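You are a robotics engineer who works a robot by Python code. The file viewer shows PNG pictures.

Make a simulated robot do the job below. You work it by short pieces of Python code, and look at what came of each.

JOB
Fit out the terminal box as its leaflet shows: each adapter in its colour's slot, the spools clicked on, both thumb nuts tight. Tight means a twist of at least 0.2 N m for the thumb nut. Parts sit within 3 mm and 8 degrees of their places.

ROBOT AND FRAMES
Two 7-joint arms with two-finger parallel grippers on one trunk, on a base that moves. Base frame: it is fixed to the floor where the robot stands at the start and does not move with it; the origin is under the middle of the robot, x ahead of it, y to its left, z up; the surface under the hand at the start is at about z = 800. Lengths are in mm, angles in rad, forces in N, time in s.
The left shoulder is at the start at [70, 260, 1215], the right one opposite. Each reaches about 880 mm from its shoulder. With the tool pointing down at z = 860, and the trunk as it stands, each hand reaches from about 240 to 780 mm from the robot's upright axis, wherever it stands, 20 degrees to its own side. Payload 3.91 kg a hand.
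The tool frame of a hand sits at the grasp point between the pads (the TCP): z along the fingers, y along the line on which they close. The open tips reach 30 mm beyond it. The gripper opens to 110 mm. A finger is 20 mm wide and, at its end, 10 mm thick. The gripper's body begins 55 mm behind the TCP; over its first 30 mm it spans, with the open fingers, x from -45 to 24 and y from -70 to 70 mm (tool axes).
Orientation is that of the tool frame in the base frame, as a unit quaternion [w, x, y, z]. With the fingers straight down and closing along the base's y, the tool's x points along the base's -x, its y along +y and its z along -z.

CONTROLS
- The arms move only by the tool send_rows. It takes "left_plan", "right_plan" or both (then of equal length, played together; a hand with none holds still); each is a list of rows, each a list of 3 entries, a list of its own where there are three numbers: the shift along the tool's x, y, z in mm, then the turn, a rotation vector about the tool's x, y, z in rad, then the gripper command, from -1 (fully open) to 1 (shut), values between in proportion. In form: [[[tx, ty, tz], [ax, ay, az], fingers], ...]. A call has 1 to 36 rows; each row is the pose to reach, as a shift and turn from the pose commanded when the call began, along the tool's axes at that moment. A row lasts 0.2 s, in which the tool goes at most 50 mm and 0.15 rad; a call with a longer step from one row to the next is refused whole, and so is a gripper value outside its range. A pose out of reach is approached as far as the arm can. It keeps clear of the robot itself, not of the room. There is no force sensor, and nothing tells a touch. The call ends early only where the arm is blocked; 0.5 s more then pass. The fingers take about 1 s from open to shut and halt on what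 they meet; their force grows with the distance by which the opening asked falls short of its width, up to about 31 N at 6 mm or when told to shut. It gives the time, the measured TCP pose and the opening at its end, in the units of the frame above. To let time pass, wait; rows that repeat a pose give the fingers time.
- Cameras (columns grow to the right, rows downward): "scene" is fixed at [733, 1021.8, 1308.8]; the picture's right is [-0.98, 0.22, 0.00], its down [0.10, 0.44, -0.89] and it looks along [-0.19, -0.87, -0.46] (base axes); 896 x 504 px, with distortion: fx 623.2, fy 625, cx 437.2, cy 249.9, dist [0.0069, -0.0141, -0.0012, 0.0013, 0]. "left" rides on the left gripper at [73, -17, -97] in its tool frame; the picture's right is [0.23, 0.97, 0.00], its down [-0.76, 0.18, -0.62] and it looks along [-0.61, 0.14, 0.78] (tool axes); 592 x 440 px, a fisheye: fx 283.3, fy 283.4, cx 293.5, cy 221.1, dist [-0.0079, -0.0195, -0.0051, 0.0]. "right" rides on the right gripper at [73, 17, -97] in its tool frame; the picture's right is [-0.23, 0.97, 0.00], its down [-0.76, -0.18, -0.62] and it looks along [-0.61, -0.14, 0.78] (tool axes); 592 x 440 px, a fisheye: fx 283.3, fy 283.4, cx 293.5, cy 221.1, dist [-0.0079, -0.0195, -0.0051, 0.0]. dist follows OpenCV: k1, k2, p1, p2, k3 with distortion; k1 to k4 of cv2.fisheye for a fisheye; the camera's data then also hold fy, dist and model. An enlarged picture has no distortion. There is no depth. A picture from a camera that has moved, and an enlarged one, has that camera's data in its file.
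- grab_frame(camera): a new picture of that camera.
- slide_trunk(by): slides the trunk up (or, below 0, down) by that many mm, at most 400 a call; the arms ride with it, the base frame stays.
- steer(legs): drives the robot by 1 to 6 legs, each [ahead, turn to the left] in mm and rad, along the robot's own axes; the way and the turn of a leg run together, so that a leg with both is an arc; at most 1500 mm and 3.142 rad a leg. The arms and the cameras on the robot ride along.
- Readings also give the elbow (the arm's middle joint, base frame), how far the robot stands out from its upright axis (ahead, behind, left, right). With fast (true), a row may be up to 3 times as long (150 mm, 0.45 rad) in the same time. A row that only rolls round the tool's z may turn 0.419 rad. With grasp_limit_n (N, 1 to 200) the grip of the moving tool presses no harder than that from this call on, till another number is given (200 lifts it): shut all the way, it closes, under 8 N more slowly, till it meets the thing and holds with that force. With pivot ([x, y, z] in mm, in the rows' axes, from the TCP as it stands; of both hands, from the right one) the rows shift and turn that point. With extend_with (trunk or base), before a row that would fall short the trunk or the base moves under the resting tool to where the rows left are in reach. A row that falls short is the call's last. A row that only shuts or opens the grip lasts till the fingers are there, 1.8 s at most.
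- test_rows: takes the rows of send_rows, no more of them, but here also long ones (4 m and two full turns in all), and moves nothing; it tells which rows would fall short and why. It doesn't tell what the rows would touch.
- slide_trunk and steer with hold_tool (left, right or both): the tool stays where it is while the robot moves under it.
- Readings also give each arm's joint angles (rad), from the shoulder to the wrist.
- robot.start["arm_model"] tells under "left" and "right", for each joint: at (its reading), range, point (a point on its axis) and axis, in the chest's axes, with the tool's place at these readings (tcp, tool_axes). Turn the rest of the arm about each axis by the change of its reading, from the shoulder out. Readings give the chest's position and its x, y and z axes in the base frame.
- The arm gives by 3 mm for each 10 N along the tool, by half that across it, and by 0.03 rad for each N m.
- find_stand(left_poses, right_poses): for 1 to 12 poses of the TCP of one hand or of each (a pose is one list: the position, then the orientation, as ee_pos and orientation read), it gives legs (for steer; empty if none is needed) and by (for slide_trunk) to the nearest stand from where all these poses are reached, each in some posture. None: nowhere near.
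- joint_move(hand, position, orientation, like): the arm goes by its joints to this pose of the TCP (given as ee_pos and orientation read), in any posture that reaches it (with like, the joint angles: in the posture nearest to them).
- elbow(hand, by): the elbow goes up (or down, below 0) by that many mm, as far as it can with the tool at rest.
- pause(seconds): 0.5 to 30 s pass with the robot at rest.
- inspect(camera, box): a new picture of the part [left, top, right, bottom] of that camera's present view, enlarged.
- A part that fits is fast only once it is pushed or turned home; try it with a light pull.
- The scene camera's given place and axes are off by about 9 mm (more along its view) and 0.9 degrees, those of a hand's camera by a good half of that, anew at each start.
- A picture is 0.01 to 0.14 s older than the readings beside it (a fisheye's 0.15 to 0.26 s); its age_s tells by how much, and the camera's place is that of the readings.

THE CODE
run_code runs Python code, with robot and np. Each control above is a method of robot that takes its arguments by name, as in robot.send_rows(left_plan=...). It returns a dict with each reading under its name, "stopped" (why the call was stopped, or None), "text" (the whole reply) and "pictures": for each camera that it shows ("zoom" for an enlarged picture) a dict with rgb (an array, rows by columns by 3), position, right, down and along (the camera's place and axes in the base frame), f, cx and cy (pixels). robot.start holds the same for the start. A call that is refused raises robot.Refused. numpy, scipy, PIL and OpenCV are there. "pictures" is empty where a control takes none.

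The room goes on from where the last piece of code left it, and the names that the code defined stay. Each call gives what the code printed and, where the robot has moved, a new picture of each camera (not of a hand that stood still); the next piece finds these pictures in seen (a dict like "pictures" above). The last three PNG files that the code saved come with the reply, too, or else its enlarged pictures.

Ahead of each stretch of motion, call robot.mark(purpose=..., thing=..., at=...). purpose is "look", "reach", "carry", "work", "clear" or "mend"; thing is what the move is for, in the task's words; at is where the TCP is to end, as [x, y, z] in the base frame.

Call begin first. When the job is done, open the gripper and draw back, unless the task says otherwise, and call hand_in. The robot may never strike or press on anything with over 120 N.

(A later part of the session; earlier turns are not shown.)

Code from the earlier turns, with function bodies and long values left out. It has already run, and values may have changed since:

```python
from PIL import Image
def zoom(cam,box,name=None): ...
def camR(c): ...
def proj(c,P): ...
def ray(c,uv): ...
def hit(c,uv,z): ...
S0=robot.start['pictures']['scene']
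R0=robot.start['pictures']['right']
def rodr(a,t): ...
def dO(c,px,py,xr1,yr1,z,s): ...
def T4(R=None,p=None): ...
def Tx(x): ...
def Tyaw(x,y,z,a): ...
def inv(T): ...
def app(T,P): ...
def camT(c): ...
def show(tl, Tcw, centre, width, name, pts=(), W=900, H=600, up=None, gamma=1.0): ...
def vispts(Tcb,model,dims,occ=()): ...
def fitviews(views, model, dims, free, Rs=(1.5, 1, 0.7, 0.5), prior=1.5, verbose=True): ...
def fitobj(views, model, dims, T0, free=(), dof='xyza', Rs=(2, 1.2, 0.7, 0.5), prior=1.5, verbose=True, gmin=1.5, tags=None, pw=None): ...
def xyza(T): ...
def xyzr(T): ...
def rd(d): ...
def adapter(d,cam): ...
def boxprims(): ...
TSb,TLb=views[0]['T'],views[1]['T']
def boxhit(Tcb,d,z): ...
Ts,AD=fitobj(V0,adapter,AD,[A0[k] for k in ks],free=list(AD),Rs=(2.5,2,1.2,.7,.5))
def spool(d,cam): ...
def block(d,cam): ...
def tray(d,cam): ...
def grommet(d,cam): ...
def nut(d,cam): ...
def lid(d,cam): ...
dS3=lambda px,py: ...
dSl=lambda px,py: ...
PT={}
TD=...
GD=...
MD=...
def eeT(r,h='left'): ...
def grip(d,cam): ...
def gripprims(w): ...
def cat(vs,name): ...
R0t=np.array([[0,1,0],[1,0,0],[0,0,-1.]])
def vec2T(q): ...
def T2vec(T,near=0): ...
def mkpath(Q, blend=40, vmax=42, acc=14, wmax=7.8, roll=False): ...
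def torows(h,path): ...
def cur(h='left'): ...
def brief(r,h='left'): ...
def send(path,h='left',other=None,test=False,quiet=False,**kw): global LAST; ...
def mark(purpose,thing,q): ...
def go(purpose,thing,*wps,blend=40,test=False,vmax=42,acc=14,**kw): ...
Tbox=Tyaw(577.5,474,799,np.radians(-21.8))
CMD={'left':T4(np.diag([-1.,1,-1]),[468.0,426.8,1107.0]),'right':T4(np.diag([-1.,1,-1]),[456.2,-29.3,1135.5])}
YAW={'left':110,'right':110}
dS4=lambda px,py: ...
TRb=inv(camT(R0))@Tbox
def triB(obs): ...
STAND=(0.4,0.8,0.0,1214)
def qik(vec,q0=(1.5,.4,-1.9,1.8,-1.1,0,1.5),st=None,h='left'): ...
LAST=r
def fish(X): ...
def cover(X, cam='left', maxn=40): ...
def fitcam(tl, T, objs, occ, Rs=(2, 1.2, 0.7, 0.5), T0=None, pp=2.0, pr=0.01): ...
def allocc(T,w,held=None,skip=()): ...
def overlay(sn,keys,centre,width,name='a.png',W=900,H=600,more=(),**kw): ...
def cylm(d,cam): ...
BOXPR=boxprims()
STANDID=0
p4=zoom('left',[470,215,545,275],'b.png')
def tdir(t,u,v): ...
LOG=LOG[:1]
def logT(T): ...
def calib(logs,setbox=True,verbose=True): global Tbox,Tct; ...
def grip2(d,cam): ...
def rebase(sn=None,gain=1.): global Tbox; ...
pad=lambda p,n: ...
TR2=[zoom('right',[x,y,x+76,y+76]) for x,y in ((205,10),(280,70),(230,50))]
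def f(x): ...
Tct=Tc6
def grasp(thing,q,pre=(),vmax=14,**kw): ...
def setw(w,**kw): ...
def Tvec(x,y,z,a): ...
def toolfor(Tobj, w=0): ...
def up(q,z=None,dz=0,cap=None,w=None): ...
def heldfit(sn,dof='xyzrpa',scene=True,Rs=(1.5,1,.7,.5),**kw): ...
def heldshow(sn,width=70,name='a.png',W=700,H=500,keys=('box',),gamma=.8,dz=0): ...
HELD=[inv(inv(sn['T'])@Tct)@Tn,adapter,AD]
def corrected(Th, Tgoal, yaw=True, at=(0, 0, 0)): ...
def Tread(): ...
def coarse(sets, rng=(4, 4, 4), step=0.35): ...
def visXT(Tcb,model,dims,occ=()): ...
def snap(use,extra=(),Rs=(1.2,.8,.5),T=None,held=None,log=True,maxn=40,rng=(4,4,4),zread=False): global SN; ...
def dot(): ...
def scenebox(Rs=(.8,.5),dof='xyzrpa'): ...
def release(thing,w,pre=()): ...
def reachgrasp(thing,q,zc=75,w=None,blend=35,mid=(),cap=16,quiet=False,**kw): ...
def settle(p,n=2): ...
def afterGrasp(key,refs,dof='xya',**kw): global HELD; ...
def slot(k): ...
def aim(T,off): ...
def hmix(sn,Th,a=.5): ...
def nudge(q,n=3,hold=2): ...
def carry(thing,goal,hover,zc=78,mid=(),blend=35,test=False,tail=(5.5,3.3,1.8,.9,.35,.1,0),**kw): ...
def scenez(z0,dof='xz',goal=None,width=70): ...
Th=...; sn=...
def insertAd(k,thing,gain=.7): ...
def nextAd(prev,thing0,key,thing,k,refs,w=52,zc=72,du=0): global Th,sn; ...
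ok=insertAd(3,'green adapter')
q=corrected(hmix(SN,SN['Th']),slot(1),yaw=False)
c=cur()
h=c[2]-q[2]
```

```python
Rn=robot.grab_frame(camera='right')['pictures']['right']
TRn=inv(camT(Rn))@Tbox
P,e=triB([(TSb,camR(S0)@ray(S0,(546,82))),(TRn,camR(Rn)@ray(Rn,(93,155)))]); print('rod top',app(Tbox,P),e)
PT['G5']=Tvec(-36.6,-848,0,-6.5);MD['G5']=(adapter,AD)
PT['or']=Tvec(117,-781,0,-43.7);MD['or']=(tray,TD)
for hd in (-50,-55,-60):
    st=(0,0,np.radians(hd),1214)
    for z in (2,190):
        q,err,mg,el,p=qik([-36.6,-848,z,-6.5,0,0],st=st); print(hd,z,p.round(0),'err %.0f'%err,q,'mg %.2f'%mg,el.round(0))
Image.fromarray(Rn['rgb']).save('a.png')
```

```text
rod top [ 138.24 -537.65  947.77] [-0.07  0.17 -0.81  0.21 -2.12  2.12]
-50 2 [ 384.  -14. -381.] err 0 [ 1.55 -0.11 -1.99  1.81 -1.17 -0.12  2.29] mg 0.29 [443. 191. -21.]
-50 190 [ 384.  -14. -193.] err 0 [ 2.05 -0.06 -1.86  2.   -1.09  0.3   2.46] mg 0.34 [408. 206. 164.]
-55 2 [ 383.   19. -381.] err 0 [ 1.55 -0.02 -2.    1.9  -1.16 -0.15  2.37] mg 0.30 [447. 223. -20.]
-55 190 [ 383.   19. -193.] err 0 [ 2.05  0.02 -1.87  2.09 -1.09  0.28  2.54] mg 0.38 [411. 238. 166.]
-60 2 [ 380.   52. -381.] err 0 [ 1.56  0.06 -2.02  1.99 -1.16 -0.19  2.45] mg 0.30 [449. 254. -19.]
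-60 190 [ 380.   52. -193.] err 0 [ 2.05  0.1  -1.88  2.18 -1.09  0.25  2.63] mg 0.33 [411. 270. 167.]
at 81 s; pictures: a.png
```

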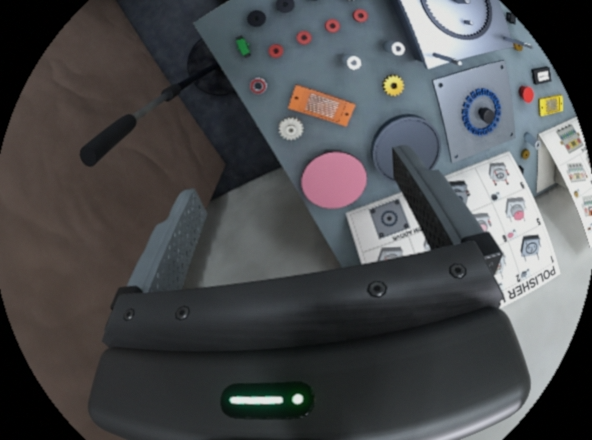

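```python
lib16=r'''
BASE=np.eye(4)
def baseT(r):
    A=np.array(r['chest axes']);return Tyaw(r['robot x, y, heading'][0]+3.2,r['robot x, y, heading'][1]+3.3,0,np.arctan2(A[0][1],A[0][0]))
def drive(legs):
    global LAST,BASE,STANDID,STAND
    r=robot.steer(legs=legs);LAST=r;B=baseT(r);D=B@inv(BASE);BASE=B;STANDID+=1;da=np.degrees(np.arctan2(D[1,0],D[0,0]))
    for h in CMD: CMD[h]=D@CMD[h];YAW[h]+=da
    STAND=(B[0,3],B[1,3],np.arctan2(B[1,0],B[0,0]),r['chest position'][2])
    print('base',xyza(B),r['robot x, y, heading'],r['chest position'],r['stopped']);brief(r);return r
def preturn(vec,legs):
    # box-frame vector at which to hold the hand now, so that it is at vec after the legs
    B=BASE.copy()
    for d,a in legs: B=B@(Tyaw(d*np.sin(a)/a,d*(1-np.cos(a))/a,0,a) if abs(a)>1e-9 else Tyaw(d,0,0,0))
    D=BASE@inv(B);return np.r_[T2vec(inv(Tbox)@D@Tbox@vec2T(vec),vec[3]+np.degrees(np.arctan2(D[1,0],D[0,0]))),vec[6]]
'''
open('lib.py','a').write(lib16); exec(lib16)
release('blue adapter',52);PT['S1']=slot(1);MD['S1']=(adapter,AD)
legs=[[0,np.radians(-50)]]
tgt=[-36.6,-848,190,-6.5,0,0,52]; pv=preturn(tgt,legs); print(pv)
c=cur(); mid=(c+pv)/2; mid[2]=190
p=mkpath([c,up(c,85),mid,pv],[45,120]); t=send(p,test=True)
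if 'every row' in t['text']:
    mark('reach','green adapter',up(tgt,2)); send(p)
    r=drive([[float(a),float(b)] for a,b in legs])
```

```text
[  -3.49 -525.27  190.     43.5     0.      0.     52.  ]
20 rows; every row is in reach
t 86.3 stop None | read [  -3.04 -525.94  190.59   43.47    0.25    0.03] w 51.7 | read-cmd [ 0.45 -0.67  0.59 -0.03  0.25  0.03] | q [ 1.96 -0.05 -1.77  1.99 -1.22  0.27  2.44] chest z 1218.9
base [  2.4    4.4    0.   -49.98] [-0.8, 1.1, -0.866] [-1.0, -1.1, 1218.5] None
t 89.3 stop None | read [ -37.37 -847.86  191.49   -6.6     0.1    -0.06] w 51.7 | read-cmd [-1.48 -4.96  1.49 -0.13  0.1  -0.06] | q [ 1.96 -0.05 -1.77  1.99 -1.22  0.27  2.44] chest z 1218.5
at 89 s; pictures: scene, right, left
```

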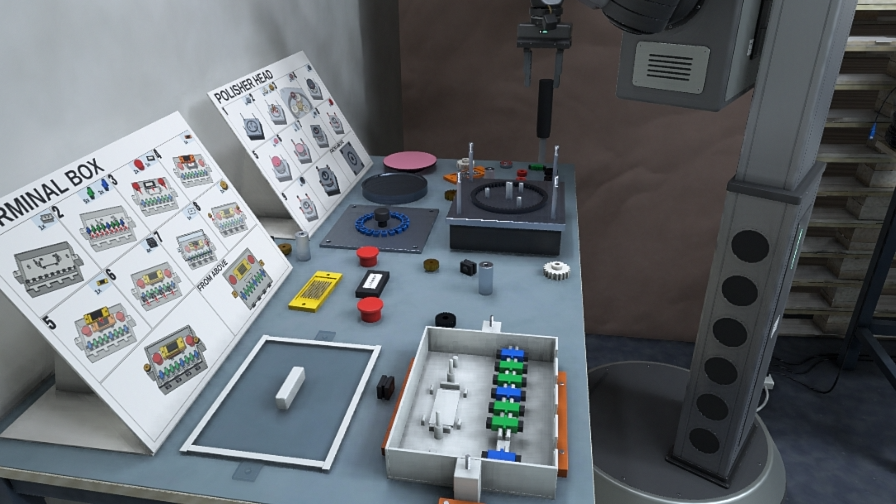

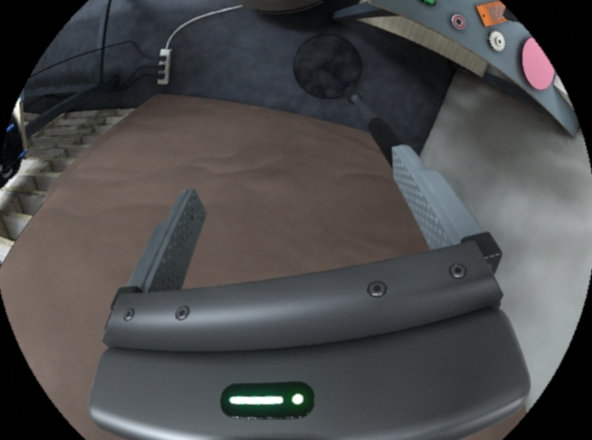

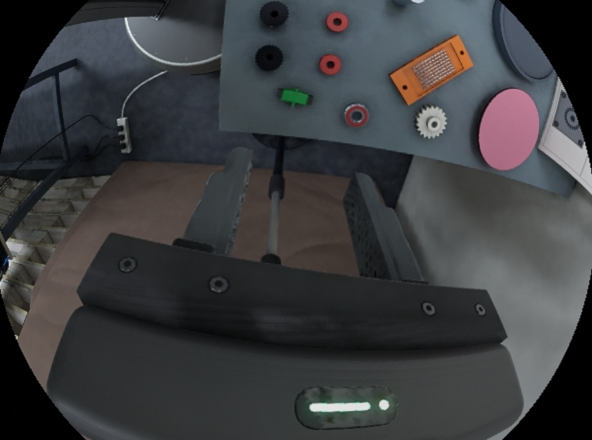

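```python
D=Tyaw(-2.9,-4.9,0,0); BASE=D@BASE
for h_ in CMD: CMD[h_]=D@CMD[h_]
lib17=r'''
def baseT(r):
    A=np.array(r['chest axes']);return Tyaw(r['chest position'][0],r['chest position'][1],0,np.arctan2(A[0][1],A[0][0]))
def locate(sn,key,dof='xya',rng=(8,8,0.1),yaws=(0,),Rs=(1.5,1,.7,.5),step=.4,**kw):
    m,d=MD[key];T0=PT[key];oc=[(Tct,gripprims(sn['w']+1.5)),(sn['T'],BOXPR)]+[(sn['T']@To,MD[k][0](MD[k][1],np.array([0,0,500.])).prims) for k,To in PT.items() if k!=key];best=None
    for a in yaws:
        T1=T0@Tvec(0,0,0,a);X,Tn=visXT(sn['T']@T1,m,d,oc);sh=coarse([(sn['tl'],X,Tn,sn['T'][:3,:3])],rng,step)
        if best is None or coarse.score>best[0]: best=(coarse.score,T4(p=sh)@T1)
    T,_=fitobj([dict(tl=sn['tl'],T=sn['T'],occ=oc)],m,d,best[1],dof=dof,Rs=Rs,**kw);print(key,'sc %.2f'%best[0],xyzr(T),'was',xyza(T0));return T
def around(key,m=10):
    P=MD[key][0](MD[key][1],np.array([0,0,500.])).out()[0][::3];P=app(PT[key],P)
    return np.concatenate([P+[a,b,0] for a in (-m,m) for b in (-m,m)])
'''
open('lib.py','a').write(lib17); exec(lib17)
TD['lb']=35.; 
sn=snap([],extra=[around('G5'),around('or')])
T1=locate(sn,'or','xyza',yaws=(-3,-1.5,0,1.5,3)); T2=locate(sn,'G5','xyza',yaws=(-6,-3,0,3,6))
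PT['or'],PT['G5']=T1,T2
overlay(sn,['or','G5'],[40,-810,0],240,'a.png',900,500)
```

```text
n [337] of [374] med 0.045 inl 0.89
or sc 1.25 [ 116.05 -781.71   -0.19    0.      0.    -43.76] was [ 117.  -781.     0.   -43.7]
n [162] of [192] med 0.057 inl 0.87
G5 sc 1.18 [ -37.77 -849.87   -1.55    0.      0.     -6.42] was [ -36.6 -848.     0.    -6.5]
at 89 s; pictures: a.png
```

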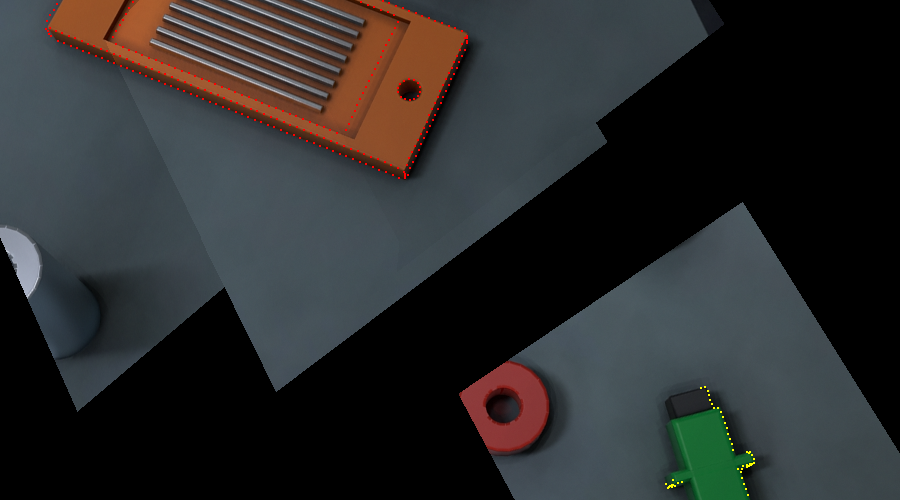

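```python
TD['lb']=38.
PT['G5'][2,3]=-.3; PT['G5']=locate(sn,'G5','xya',rng=(2,2,.1)); b=xyza(PT['G5'])
q=[b[0],b[1],2,b[3],0,0,54]
p=mkpath([cur(),up(q,40),up(q,14),q+[12]],[20,.1]);last=p[-1].copy();last[6]=0
mark('reach','green adapter',q); send(np.r_[p,[p[-1]],[last]])
T0=PT.pop('G5');H0=T4(R0t.T,[0,0,32.3])
sn=snap([],held=(H0,adapter,AD),extra=[around('or',3)])
vh=[dict(tl=sn['tl'],T=Tct,occ=[(Tct,gripprims(sn['w']+1.5))])]
X,Tn=visXT(Tct@H0,adapter,AD,vh[0]['occ']);sh=coarse([(sn['tl'],X,Tn,Tct[:3,:3])],(3,1,3),.25)
H1,_=fitobj(vh,adapter,AD,T4(p=sh)@H0,dof='xyza',Rs=(1.2,.8,.5));print(H1[:3,3],xyza(T4(R0t)@H1))
HELD=[H1,adapter,AD]
show(sn['tl'],Tct,H1[:3,3]-[0,0,4],70,'a.png',[vispts(Tct@H1,adapter,AD,vh[0]['occ'])],500,350,up=[0,0,-1])
print(locate(sn,'or','xyza',rng=(3,3,2)) is None)
```

```text
n [162] of [192] med 0.047 inl 0.85
G5 sc 0.95 [ -37.82 -849.58   -0.3     0.      0.     -6.39] was [ -37.77 -849.87   -0.3    -6.42]
t 91.8 stop None | read [ -39.05 -849.08    2.49   -6.7     0.12    0.2 ] w 38.9 | read-cmd [-1.23  0.49  0.49 -0.31  0.12  0.2 ] | q [ 1.58 -0.13 -2.05  1.81 -1.1  -0.1   2.3 ] chest z 1218.3
n [145] of [145] med 0.033 inl 0.99
[ 1.89 -0.19 32.2 ] [ -0.19   1.89 -32.2    0.19]
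n [325] of [374] med 0.049 inl 0.86
or sc 1.11 [ 116.18 -779.78   -0.1     0.      0.    -43.65] was [ 116.05 -781.71   -0.19  -43.76]
False
at 92 s; pictures: scene, left, a.png
```

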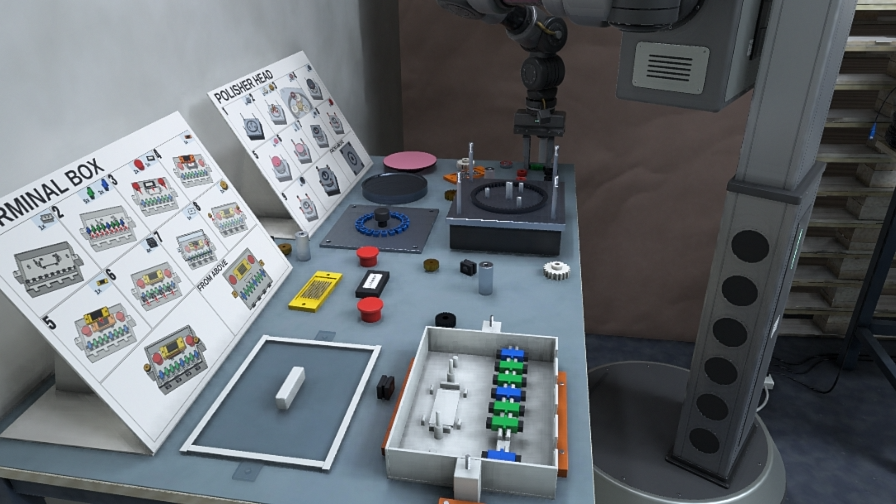

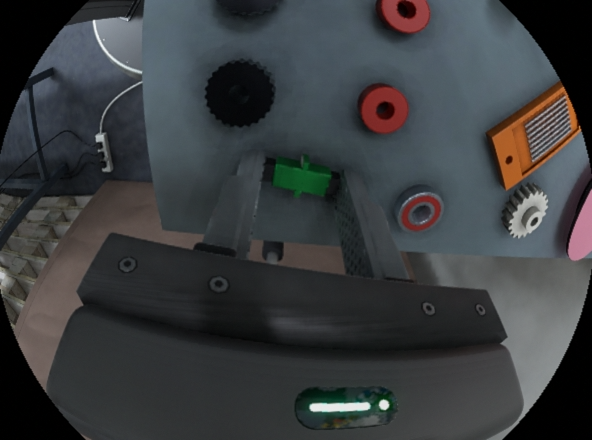

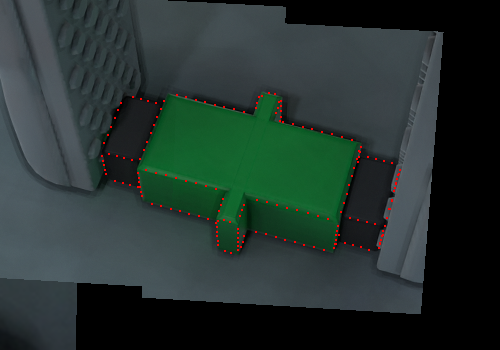

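```python
T4v=LOG[1]['T']
v4=[dict(tl=[p4],T=T4v)]
def gfit(views,T0,yaws,dof='xya',rng=(6,6,.1),m=grommet,d=None):
    d=d or GD;best=None
    for a in yaws:
        T1=Tvec(T0[0],T0[1],0,a);sets=[]
        for v in views:
            X,Tn=visXT(v['T']@T1,m,d,v.get('occ',()));sets.append((v['tl'],X,Tn,v['T'][:3,:3]))
        sh=coarse(sets,rng,.5)
        if best is None or coarse.score>best[0]: best=(coarse.score,T4(p=sh)@T1)
    T,_=fitobj(views,m,d,best[1],dof=dof,Rs=(1.5,1,.7),gmin=1);print(best[0],xyza(T));return T
Tg4=gfit(v4,(514,-363),range(0,180,6)); Tg3=gfit(v4,(432,-378),range(0,180,6))
show([p4],T4v,[470,-370,5],170,'a.png',[vispts(T4v@T,grommet,GD) for T in (Tg4,Tg3)],1000,600,gamma=.6)
Rz=[t for t in TR2]
pp=zoom('scene',[150,40,340,290],'b.png')
```

```text
n [193] of [197] med 0.083 inl 0.82
0.992175281047821 [ 512.97 -362.74    0.     88.55]
n [179] of [197] med 0.096 inl 0.80
0.9291138648986816 [ 429.83 -379.33    0.     77.81]
at 92 s; pictures: a.png, b.png
```

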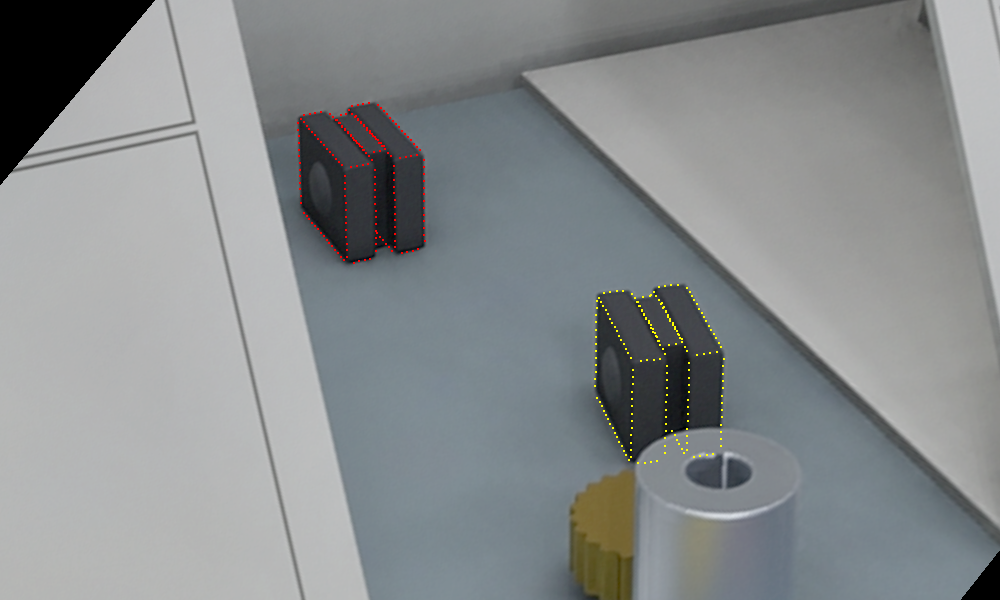

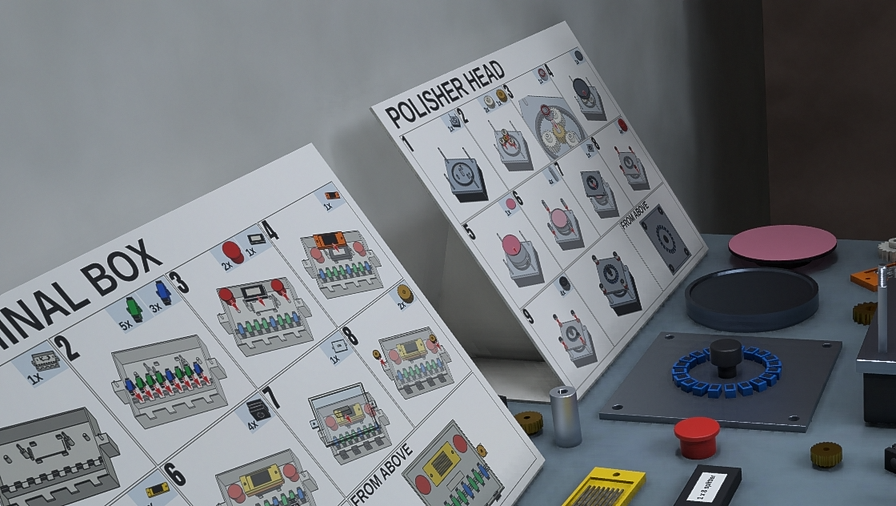

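```python
PT['gr4'],PT['gr3']=Tg4,Tg3;MD['gr4']=MD['gr3']=(grommet,GD)
tests=dict(gr4=[516,-363,9,-91.5,40,0],gr4pre=[400,-358,110,-91.5,40,0],gr3=[433,-380,9,-102,35,0],nut2=[395,-352,3,-90,10,0],n4=[-83.5,-75,24,0,0,0],n4h=[-83.5,-75,80,0,0,0],n3=[-83.5,-25,24,0,0,0],n2t=[-83.5,25,30,0,40,0],n1t=[-83.5,75,30,0,40,0],n4t=[-83.5,-75,30,0,40,0],n3t=[-83.5,-25,30,0,40,0],gr2=[57,-333,2,57,0,0],nutR=[0,-122,50,0,0,0],nutL=[0,122,50,0,0,0],lid=[230,2,8,0,0,0],yel=[284,-235,2,0,0,0],sp2=[230,-342,12,0,0,0],nut1=[119,-336,3,0,0,0])
for st in [(170,0,0,1214),(190,0,np.radians(-5),1214),(200,-30,np.radians(-8),1214)]:
    print(st)
    for k,v in tests.items():
        q,err,mg,el,p=qik(v,st=st); print('  %-6s'%k,p.round(0),'err %.0f'%err,q,'mg %.2f'%mg,el.round(0))
```

```text
(170, 0, 0, 1214)
  gr4    [ 739.  -44. -382.] err 0 [ 1.14 -0.09 -1.26  0.7  -0.61 -0.58 -1.74] mg 0.31 [ 414.  196. -148.]
  gr4pre [ 632.    2. -281.] err 0 [ 1.43  0.21 -1.59  1.56 -1.03 -0.68 -0.82] mg 0.43 [443. 308. -53.]
  gr3    [ 659.  -28. -380.] err 0 [ 1.14  0.11 -1.35  1.16 -0.85 -0.61 -1.51] mg 0.51 [ 418.  270. -152.]
  nut2   [ 643.    4. -381.] err 0 [ 1.41 -0.14 -1.75  0.72 -1.19 -0.08 -1.07] mg 0.26 [435. 178. -66.]
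  n4     [ 303.  434. -359.] err 0 [ 1.37  1.35 -1.77  2.33 -1.31 -0.3   0.57] mg 0.16 [180. 622. -29.]
  n4h    [ 303.  434. -303.] err 0 [ 1.69  1.37 -1.89  2.43 -1.42 -0.14  0.67] mg 0.05 [174. 625.   3.]
  n3     [ 321.  481. -359.] err 0 [ 1.28  1.42 -1.64  2.17 -1.3  -0.23  0.35] mg 0.17 [154. 629. -27.]
  n2t    [ 332.  509. -361.] err 85 [ 1.66  0.75 -2.57  2.34 -1.47 -0.85  1.49] mg 0.00 [359. 506.  -1.]
  n1t    [ 350.  556. -361.] err 3 [ 1.67  1.05 -2.45  2.19 -1.47 -0.9   0.99] mg 0.00 [275. 579.  -4.]
  n4t    [ 296.  416. -361.] err 191 [ 1.52  0.15 -2.57  2.51 -1.47 -0.66  2.32] mg 0.00 [445. 298. -45.]
  n3t    [ 314.  463. -361.] err 166 [ 1.59  0.44 -2.57  2.49 -1.47 -0.77  1.96] mg 0.00 [421. 404. -19.]
  gr2    [ 340.  143. -381.] err 0 [ 1.54  0.27 -2.08  2.27 -1.18 -0.34  2.56] mg 0.25 [441. 333. -25.]
  nutR   [ 363.  360. -333.] err 0 [ 1.65  1.03 -1.99  2.31 -1.28 -0.2   0.87] mg 0.19 [290. 570.   4.]
  nutL   [ 452.  587. -333.] err 0 [ 1.59  1.23 -1.86  1.46 -1.3   0.03 -0.13] mg 0.16 [226. 606.  -6.]
  lid    [ 623.  392. -375.] err 0 [ 1.5   0.57 -1.91  0.98 -1.22  0.15  0.08] mg 0.25 [403. 439. -35.]
  yel    [ 587.  152. -381.] err 0 [ 1.52  0.23 -1.95  1.26 -1.19  0.07  0.68] mg 0.28 [444. 318. -30.]
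  sp2    [ 498.   72. -371.] err 0 [ 1.57  0.13 -1.98  1.61 -1.17 -0.01  1.1 ] mg 0.30 [449. 281. -12.]
  nut1   [ 396.  117. -380.] err 0 [ 1.56  0.25 -2.02  2.05 -1.17 -0.22  1.39] mg 0.30 [443. 326. -19.]
(190, 0, np.float64(-0.08726646259971647), 1214)
  gr4    [ 720.   18. -382.] err 0 [ 1.11  0.11 -1.3   1.03 -0.68 -0.7  -1.53] mg 0.51 [ 414.  273. -160.]
  gr4pre [ 610.   56. -281.] err 0 [ 1.5   0.31 -1.69  1.75 -1.07 -0.71 -0.6 ] mg 0.40 [438. 346. -30.]
  gr3    [ 639.   28. -380.] err 0 [ 1.14  0.26 -1.39  1.38 -0.9  -0.68 -1.34] mg 0.57 [ 411.  326. -152.]
  nut2   [ 620.   59. -381.] err 0 [ 1.45  0.06 -1.82  1.1  -1.16 -0.12 -0.81] mg 0.30 [446. 254. -53.]
  n4     [ 244.  457. -359.] err 0 [ 0.93  1.53 -1.39  2.42 -1.28 -0.36  0.56] mg 0.09 [111. 637. -23.]
  n4h    [ 244.  457. -303.] err 16 [ 1.03  1.57 -1.23  2.51 -1.46 -0.16  0.68] mg 0.00 [100. 638.  -6.]
  n3     [ 258.  505. -359.] err 0 [ 0.68  1.61 -1.15  2.26 -1.19 -0.26  0.33] mg 0.25 [ 89. 639.  -3.]
  n2t    [ 266.  535. -361.] err 188 [ 1.61  0.79 -2.57  2.47 -1.47 -0.92  1.76] mg 0.00 [348. 518. -14.]
  n1t    [ 280.  583. -361.] err 24 [ 1.7   1.18 -2.57  2.29 -1.47 -0.98  1.09] mg 0.00 [232. 603.  -4.]
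  n4t    [ 238.  439. -361.] err 293 [ 1.41  0.07 -2.57  2.51 -1.47 -0.68  2.68] mg 0.00 [439. 270. -86.]
  n3t    [ 252.  487. -361.] err 272 [ 1.51  0.39 -2.57  2.51 -1.47 -0.82  2.31] mg 0.00 [424. 389. -49.]
  gr2    [ 306.  170. -381.] err 0 [ 1.53  0.3  -2.13  2.4  -1.19 -0.44  2.74] mg 0.11 [439. 345. -30.]
  nutR   [ 311.  389. -333.] err 0 [ 1.61  1.19 -1.97  2.44 -1.32 -0.26  0.93] mg 0.07 [237. 601.  -5.]
  nutL   [ 379.  623. -333.] err 0 [ 1.44  1.43 -1.66  1.59 -1.35 -0.02 -0.13] mg 0.12 [151. 630. -14.]
  lid    [ 566.  443. -375.] err 0 [ 1.5   0.79 -1.88  1.26 -1.21  0.06  0.2 ] mg 0.25 [355. 509. -29.]
  yel    [ 551.  200. -381.] err 0 [ 1.53  0.4  -1.95  1.5  -1.18 -0.01  0.83] mg 0.29 [429. 379. -25.]
  sp2    [ 470.  113. -371.] err 0 [ 1.58  0.25 -1.99  1.79 -1.16 -0.08  1.24] mg 0.30 [444. 325. -10.]
  nut1   [ 365.  150. -380.] err 0 [ 1.55  0.32 -2.05  2.2  -1.18 -0.3   1.54] mg 0.29 [437. 352. -22.]
(200, -30, np.float64(-0.13962634015954636), 1214)
  gr4    [ 704.   84. -382.] err 0 [ 1.09  0.28 -1.3   1.23 -0.73 -0.75 -1.43] mg 0.69 [ 403.  337. -164.]
  gr4pre [ 592.  116. -281.] err 0 [ 1.52  0.45 -1.73  1.9  -1.08 -0.74 -0.52] mg 0.38 [423. 397. -22.]
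  gr3    [ 622.   89. -380.] err 0 [ 1.13  0.41 -1.41  1.55 -0.91 -0.7  -1.25] mg 0.56 [ 397.  383. -148.]
  nut2   [ 602.  119. -381.] err 0 [ 1.47  0.24 -1.84  1.33 -1.15 -0.16 -0.71] mg 0.32 [442. 320. -45.]
  n4     [ 205.  498. -359.] err 0 [ 0.39  1.74 -1.07  2.38 -0.96 -0.35  0.35] mg 0.13 [ 70. 638.  39.]
  n4h    [ 205.  498. -303.] err 0 [ 0.07  1.95 -0.77  2.47 -0.82 -0.24  0.41] mg 0.04 [ 84. 619. 123.]
  n3     [ 217.  546. -359.] err 0 [ 0.43  1.79 -1.13  2.22 -0.89 -0.22  0.18] mg 0.29 [ 59. 635.  55.]
  n2t    [ 224.  576. -361.] err 164 [ 1.64  1.1  -2.57  2.43 -1.47 -1.04  1.51] mg 0.00 [256. 590. -13.]
  n1t    [ 235.  625. -361.] err 0 [ 0.67  1.55 -1.36  2.25 -1.46 -1.05  0.66] mg 0.01 [ 99. 638. -26.]
  n4t    [ 201.  479. -361.] err 383 [ 1.36  0.14 -2.57  2.51 -1.47 -0.78  2.82] mg 0.00 [ 433.  296. -104.]
  n3t    [ 212.  527. -361.] err 330 [ 1.5   0.56 -2.57  2.51 -1.47 -0.93  2.31] mg 0.00 [396. 448. -48.]
  gr2    [ 283.  214. -381.] err 0 [ 1.52  0.4  -2.19  2.51 -1.2  -0.53  2.78] mg 0.00 [426. 385. -37.]
  nutR   [ 276.  433. -333.] err 0 [ 1.45  1.41 -1.78  2.46 -1.38 -0.26  0.79] mg 0.05 [160. 628. -17.]
  nutL   [ 332.  670. -333.] err 0 [ 1.08  1.55 -1.32  1.54 -1.33 -0.   -0.24] mg 0.14 [107. 638. -11.]
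  lid    [ 528.  500. -375.] err 0 [ 1.49  0.95 -1.85  1.33 -1.22  0.03  0.16] mg 0.25 [313. 550. -29.]
  yel    [ 526.  257. -381.] err 0 [ 1.53  0.56 -1.94  1.64 -1.18 -0.06  0.84] mg 0.28 [405. 436. -25.]
  sp2    [ 449.  166. -371.] err 0 [ 1.57  0.39 -2.    1.94 -1.17 -0.14  1.28] mg 0.29 [430. 379. -11.]
  nut1   [ 342.  197. -380.] err 0 [ 1.53  0.45 -2.08  2.32 -1.19 -0.37  1.57] mg 0.20 [422. 400. -28.]
at 92 s; pictures: none, as the robot has not moved
```

```python
tests2={'n%d'%(i+1):[-83.5,v,z,-180,40,0] for i,v in enumerate((75,25,-25,-75)) for z in (30,)}
tests2.update(n1h=[-83.5,75,80,-180,40,0],n2h=[-83.5,25,80,-180,40,0],mid=[200,-150,90,-135,40,0],gr4=tests['gr4'])
for st in [(170,0,0,1214),(180,0,np.radians(-2),1214)]:
    print(st)
    for k,v in tests2.items():
        q,err,mg,el,p=qik(v,st=st); print('  %-6s'%k,p.round(0),'err %.0f'%err,q,'mg %.2f'%mg,el.round(0))
for st in [(170,0,np.radians(h),1214) for h in (-45,-50,-55)]:
    for z in (2,190):
      for yw in (-43.7,):
        q,err,mg,el,p=qik([116,-780,z,yw,0,0],st=st); print(np.degrees(st[2]),z,p.round(0),'err %.0f'%err,q,'mg %.2f'%mg,el.round(0))
```

```text
(170, 0, 0, 1214)
  n1     [ 364.  592. -361.] err 0 [ 1.54  1.07 -2.38  0.91 -1.32  1.08  2.44] mg 0.14 [268. 582. -28.]
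  n2     [ 346.  545. -361.] err 0 [ 1.47  1.26 -2.02  1.26 -1.33  0.78  2.68] mg 0.14 [211. 611. -28.]
  n3     [ 328.  499. -361.] err 0 [ 1.31  1.36 -1.78  1.53 -1.27  0.64  2.9 ] mg 0.20 [175. 623. -34.]
  n4     [ 310.  452. -361.] err 0 [ 1.13  1.4  -1.57  1.76 -1.19  0.55  3.09] mg 0.28 [154. 628. -40.]
  n1h    [ 364.  592. -311.] err 0 [ 1.74  1.11 -2.47  1.   -1.43  1.05  2.42] mg 0.03 [257. 590.   7.]
  n2h    [ 346.  545. -311.] err 0 [ 1.69  1.3  -2.12  1.34 -1.44  0.78  2.69] mg 0.03 [197. 617.  -1.]
  mid    [ 532.  279. -301.] err 0 [ 1.2   1.05 -1.37  1.84 -0.86  0.08 -2.  ] mg 0.60 [272. 573. -72.]
  gr4    [ 739.  -44. -382.] err 0 [ 1.14 -0.09 -1.26  0.7  -0.61 -0.58 -1.74] mg 0.31 [ 414.  196. -148.]
(180, 0, np.float64(-0.03490658503988659), 1214)
  n1     [ 333.  604. -361.] err 0 [ 1.52  1.18 -2.29  0.97 -1.37  0.99  2.42] mg 0.10 [236. 600. -28.]
  n2     [ 317.  557. -361.] err 0 [ 1.4   1.35 -1.94  1.31 -1.35  0.74  2.67] mg 0.12 [178. 623. -29.]
  n3     [ 300.  510. -361.] err 0 [ 1.17  1.44 -1.64  1.58 -1.27  0.62  2.89] mg 0.20 [144. 631. -33.]
  n4     [ 284.  462. -361.] err 0 [ 0.95  1.48 -1.42  1.81 -1.16  0.54  3.09] mg 0.31 [125. 634. -34.]
  n1h    [ 333.  604. -311.] err 1 [ 1.76  1.21 -2.42  1.06 -1.47  0.97  2.42] mg 0.00 [223. 607.   6.]
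  n2h    [ 317.  557. -311.] err 4 [ 1.65  1.4  -2.04  1.38 -1.47  0.73  2.68] mg 0.00 [164. 628.  -7.]
  mid    [ 512.  297. -301.] err 0 [ 1.15  1.12 -1.34  1.91 -0.85  0.06 -1.99] mg 0.60 [247. 588. -70.]
  gr4    [ 730.  -19. -382.] err 0 [ 1.13  0.   -1.29  0.86 -0.64 -0.64 -1.64] mg 0.40 [ 415.  232. -154.]
-45.0 2 [ 373.  -44. -381.] err 0 [ 1.54 -0.19 -1.98  1.76 -1.18 -0.1   1.58] mg 0.21 [436. 161. -24.]
-45.0 190 [ 373.  -44. -193.] err 0 [ 2.05 -0.14 -1.84  1.95 -1.08  0.32  1.76] mg 0.26 [402. 177. 164.]
-50.0 2 [ 375.  -12. -381.] err 0 [ 1.55 -0.11 -1.99  1.85 -1.17 -0.13  1.67] mg 0.29 [443. 191. -21.]
-50.0 190 [ 375.  -12. -193.] err 0 [ 2.05 -0.06 -1.85  2.04 -1.08  0.29  1.84] mg 0.34 [407. 207. 166.]
-55.0 2 [ 375.   21. -381.] err 0 [ 1.55 -0.03 -2.01  1.93 -1.17 -0.17  1.75] mg 0.30 [447. 222. -20.]
-55.0 190 [ 375.   21. -193.] err 0 [ 2.05  0.02 -1.86  2.12 -1.09  0.27  1.92] mg 0.38 [410. 238. 167.]
at 92 s; pictures: none, as the robot has not moved
```

```python
legs=[[0,float(-np.arctan2(BASE[1,0],BASE[0,0]))],[170.,0.]]
tgt=[-30,62.5,185,0,0,0,0]; pv=preturn(tgt,legs); print(pv)
c=cur(); p=mkpath([c,up(c,185),pv],[75]); t=send(p,test=True)
for q in p[::2]: print(q[:4])
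```

```text
[ 247.8  -368.43  185.    -49.98    0.      0.      0.  ]
20 rows; every row is in reach
[ -37.82 -849.58    9.01   -6.39]
[ -37.82 -849.58   65.04   -6.39]
[ -34.38 -843.78  148.22   -6.91]
[   1.16 -783.91  185.    -12.34]
[  44.05 -711.66  185.    -18.88]
[  86.94 -639.4   185.    -25.43]
[ 129.83 -567.15  185.    -31.98]
[ 172.73 -494.89  185.    -38.52]
[ 215.62 -422.64  185.    -45.07]
[ 244.22 -374.46  185.    -49.43]
at 92 s; pictures: scene
```

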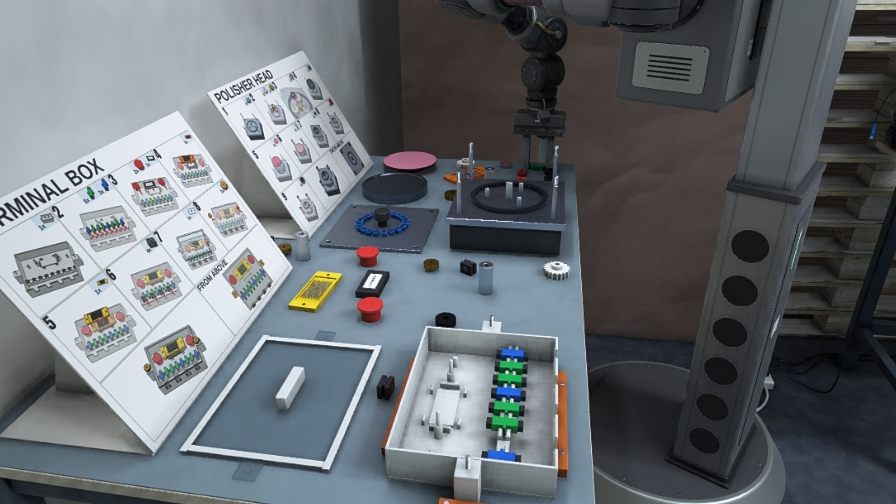

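```python
mark('carry','green adapter',up(tgt,20)); send(p)
g=robot.grab_frame(camera='left')['pictures']['left']
T_=Tct@inv(CMD['left'])@Tbox
print(fish(app(T_,[[351,-301,0],[365,-415,0],[503,-301,263],[513,-363,0],[430,-379,0],[395,-352,0]])))
```

```text
t 96.2 stop None | read [ 247.8  -369.22  185.59  -49.95    0.38    0.17] w 38.9 | read-cmd [ 0.   -0.79  0.59  0.02  0.38  0.17] | q [ 2.37  1.26 -2.38  1.88 -1.47  0.19  0.16] chest z 1221.7
[[    337.85      -2.22]
 [    403.78      75.69]
 [2833293.5       22.13]
 [    473.22      -3.84]
 [    432.67      26.56]
 [    397.26      17.93]]
at 96 s; pictures: scene, left
```

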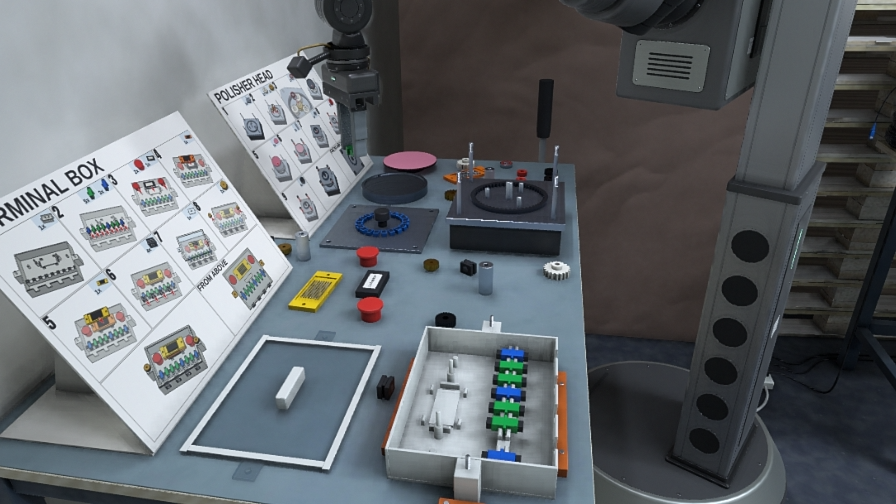

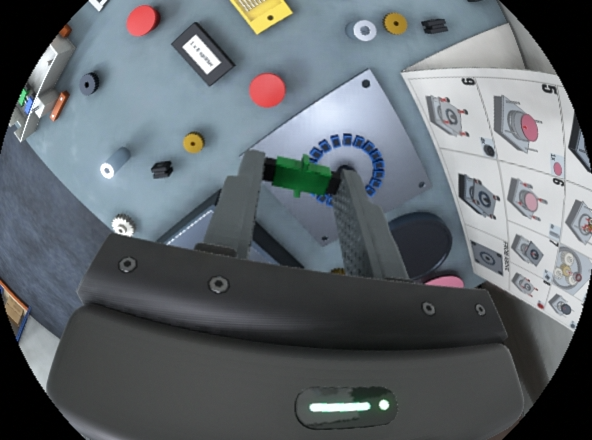

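```python
edge=np.array([[365+t*.5,-415,t*.866] for t in np.arange(0,300,10)]+[[u,-415,0] for u in range(365,560,10)]+[[u,v,0] for u in range(330,460,15) for v in range(-400,-310,15)])
snA=snap(['sp1','sp2','split','yel','nut1','gr2','spacer'],extra=[edge],held=HELD,rng=(5,5,5))
TSt=TSb@inv(snA['T'])@Tct
hp=np.array([[x,y,z] for x in (-60,0,100) for y in (-70,0,70) for z in range(-260,40,20)])
snA['stl']=cover(app(TSt,hp),'scene')
show(snA['stl'],TSt,[10,0,-100],230,'b.png',[],800,1000,up=[0,0,-1],gamma=.7)
show(snA['tl'],snA['T'],[440,-390,30],260,'a.png',[app(snA['T'],edge[:50])],1000,800,up=[1,0,0],gamma=.8)
r=drive([[float(a),float(b)] for a,b in legs])
```

```text
snap 15 tiles sc 1.36 n 986/1286 med 0.086 inl 0.74 | seen [ 247.32 -369.12  186.98  -50.08    0.12   -0.03] | seen-cmd [-0.48 -0.68  1.98 -0.11  0.12 -0.03]
base [118.3    0.4    0.    -0.31] [117.7, 1.0, 0.001] [118.3, 0.4, 1221.4] stopped in leg 2: the robot was blocked (the scanner: something stands in the base's way); the commanded pose is now the measured one
t 104.0 stop stopped in leg 2: the robot was blocked (the scanner: something stands in the base's way); the commanded pose is now the measured one | read [-72.13  41.73 185.39  -0.47   0.38   0.16] w 38.9 | read-cmd [ 2.38 -2.05  0.39 -0.16  0.38  0.16] | q [ 2.37  1.26 -2.38  1.88 -1.47  0.19  0.16] chest z 1221.4
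at 104 s; pictures: scene, right, left, b.png, a.png
```

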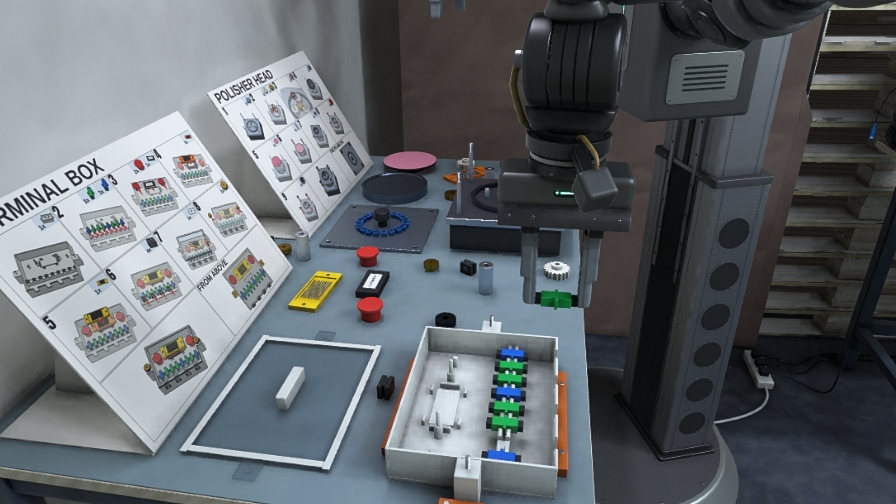

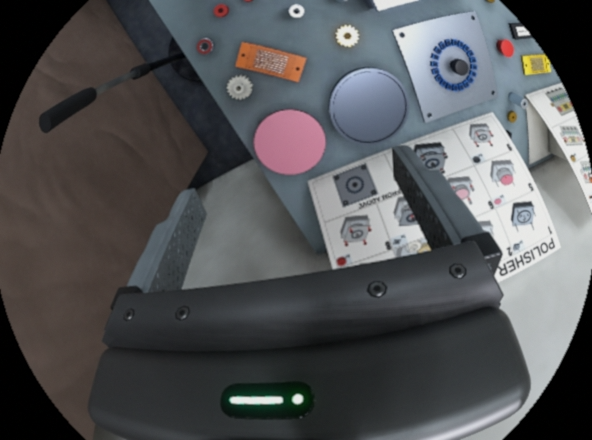

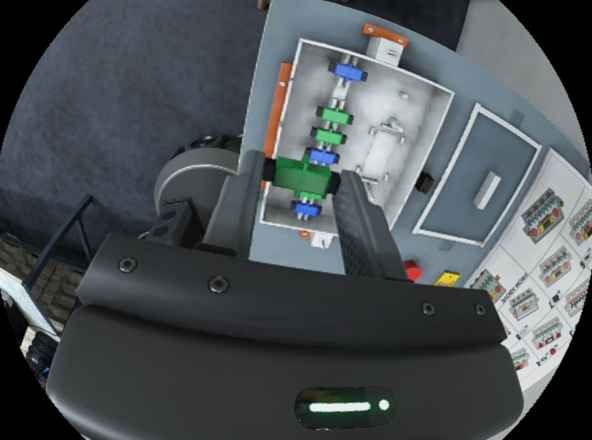

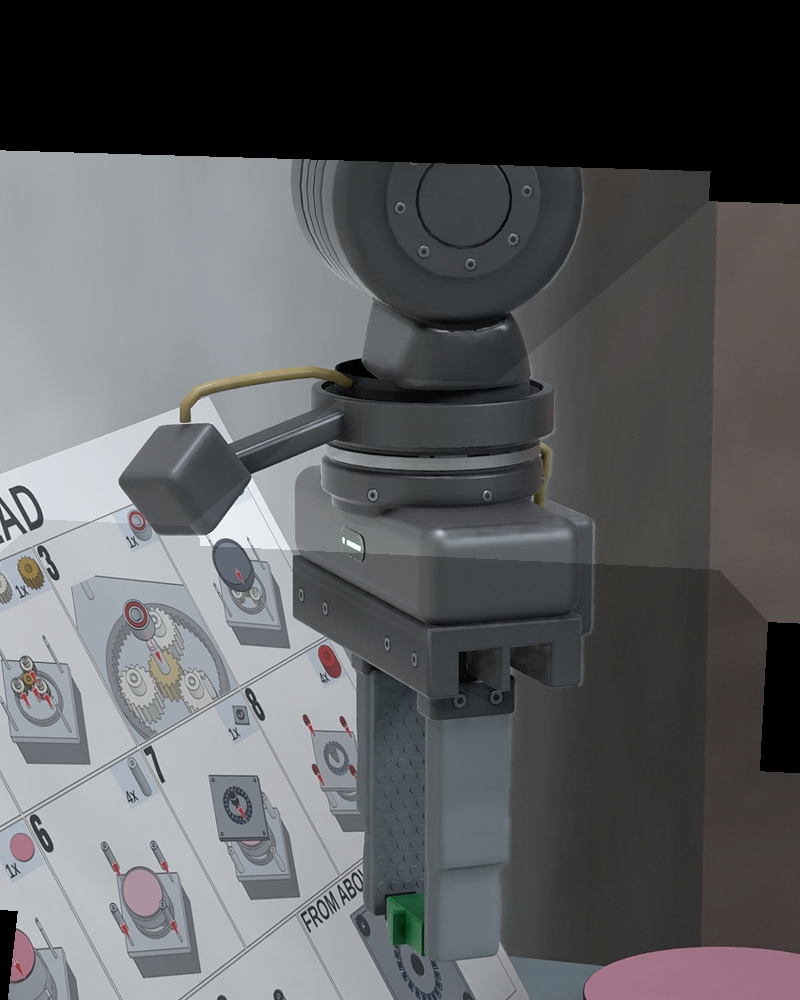

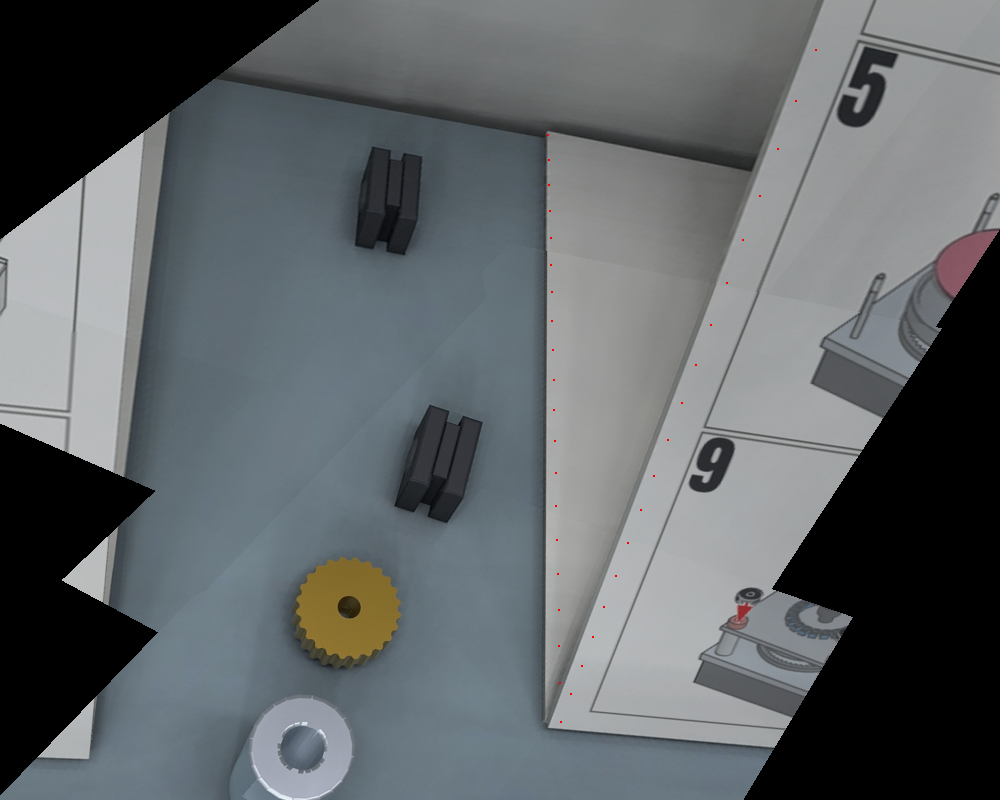

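```python
print(LAST['text'])
Tc=CMD['left'].copy(); Tc[:3,3]=eeT(LAST)[:3,3]; Tc[:3,:3]=rodr([0,0,1],np.radians(-.1))@Tc[:3,:3]; CMD['left']=Tc; YAW['left']=T2vec(inv(Tbox)@Tc,0)[3]
sn=snap(['box'],held=HELD,rng=(6,6,4))
TSt=TSb@inv(sn['T'])@Tct
snB=sn; snB['stl']=cover(app(TSt,hp),'scene')
vB=show(snB['stl'],TSt,[24,0,-80],170,'b.png',[app(TSt,[[24,y,-56] for y in range(-60,61,10)])],1000,900,up=[0,0,-1],gamma=.7)
```

```text
clock: 104.0
left_ee_pos: [525.5, 538.6, 1015.9]
left_orientation: [-0.003, 0.828, 0.561, 0.002]
left_width: 38.9
left_joint angles: [2.365, 1.265, -2.381, 1.878, -1.47, 0.188, 0.159]
left_elbow: [301.3, 612.9, 1300.6]
right_ee_pos: [445.4, -290.9, 1180.2]
right_orientation: [0.0, 0.304, 0.953, 0.0]
right_width: 110.3
right_joint angles: [2.592, 0.829, -1.92, 2.473, -1.297, 0.747, -2.47]
right_elbow: [339.0, -520.1, 1454.7]
trunk travel left (down, up): [-731.0, 209.0]
robot x, y, heading: [117.7, 1.0, 0.001]
stands out: [465.0, 284.0, 691.0, 594.0]
chest position: [118.3, 0.4, 1221.4]
chest axes: [[1.0, -0.0054, -0.0001], [0.0054, 1.0, -0.0001], [0.0001, 0.0001, 1.0]]
stopped in leg 2: the robot was blocked (the scanner: something stands in the base's way); the commanded pose is now the measured one
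snap 11 tiles sc 1.08 n 1066/1148 med 0.061 inl 0.91 | seen [-73.13  42.42 187.14  -0.57   0.55   0.27] | seen-cmd [-1.08  0.9   1.75 -0.16  0.55  0.27]
at 104 s; pictures: b.png
```

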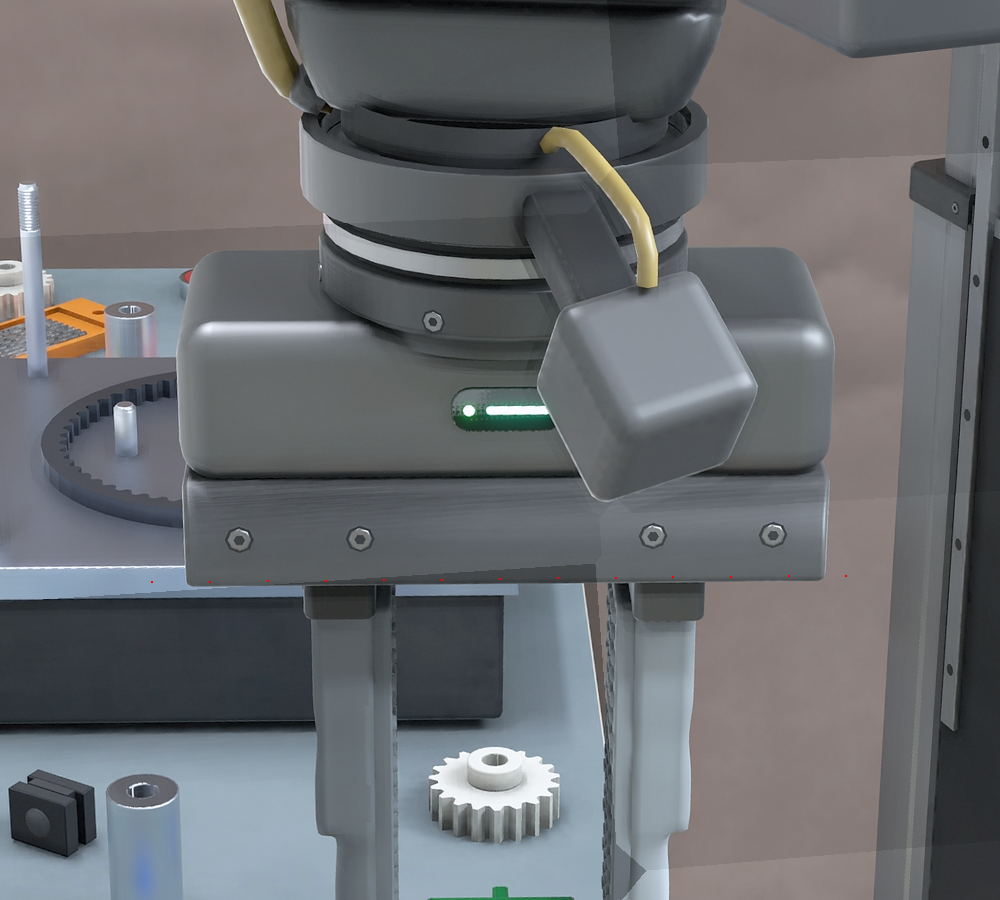

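```python
OFF=np.array([-.8,.5,.7,-.15])
q=toolfor(aim(slot(2),OFF)); c=cur(); hover=10.5
p=mkpath([c,up(q,85),up(q,dz=hover+7)],45); p=np.r_[p,[up(q,dz=hover+t) for t in (5.5,3.3,1.8,.9,.35,.1,0)]]
t=send(p,test=True)
mark('carry','green adapter',q); send(p)
sn=snap(['box'],held=HELD,rng=(4,4,3));Th=heldfit(sn,dof='xyz'); heldshow(sn,60,W=500,H=350)
```

```text
14 rows; every row is in reach
t 106.9 stop None | read [-29.98  62.52  31.99   0.2    0.16   0.03] w 38.9 | read-cmd [-0.97  2.4   1.99  0.23  0.16  0.03] | q [ 1.74  1.16 -2.19  1.6  -1.11  0.05  0.08] chest z 1220.9
snap 19 tiles sc 1.15 n 534/569 med 0.041 inl 0.96 | seen [-30.21  61.99  32.41  -0.1    0.39   0.32] | seen-cmd [-1.2   1.88  2.42 -0.06  0.39  0.32]
n [145, 172] of [156, 175] med 0.088 inl 0.81
held at [-30.94  63.81  29.93   0.39   0.31   0.09] expected [-30.41  63.89  30.23   0.39   0.31   0.09]
at 107 s; pictures: scene, left, a.png
```

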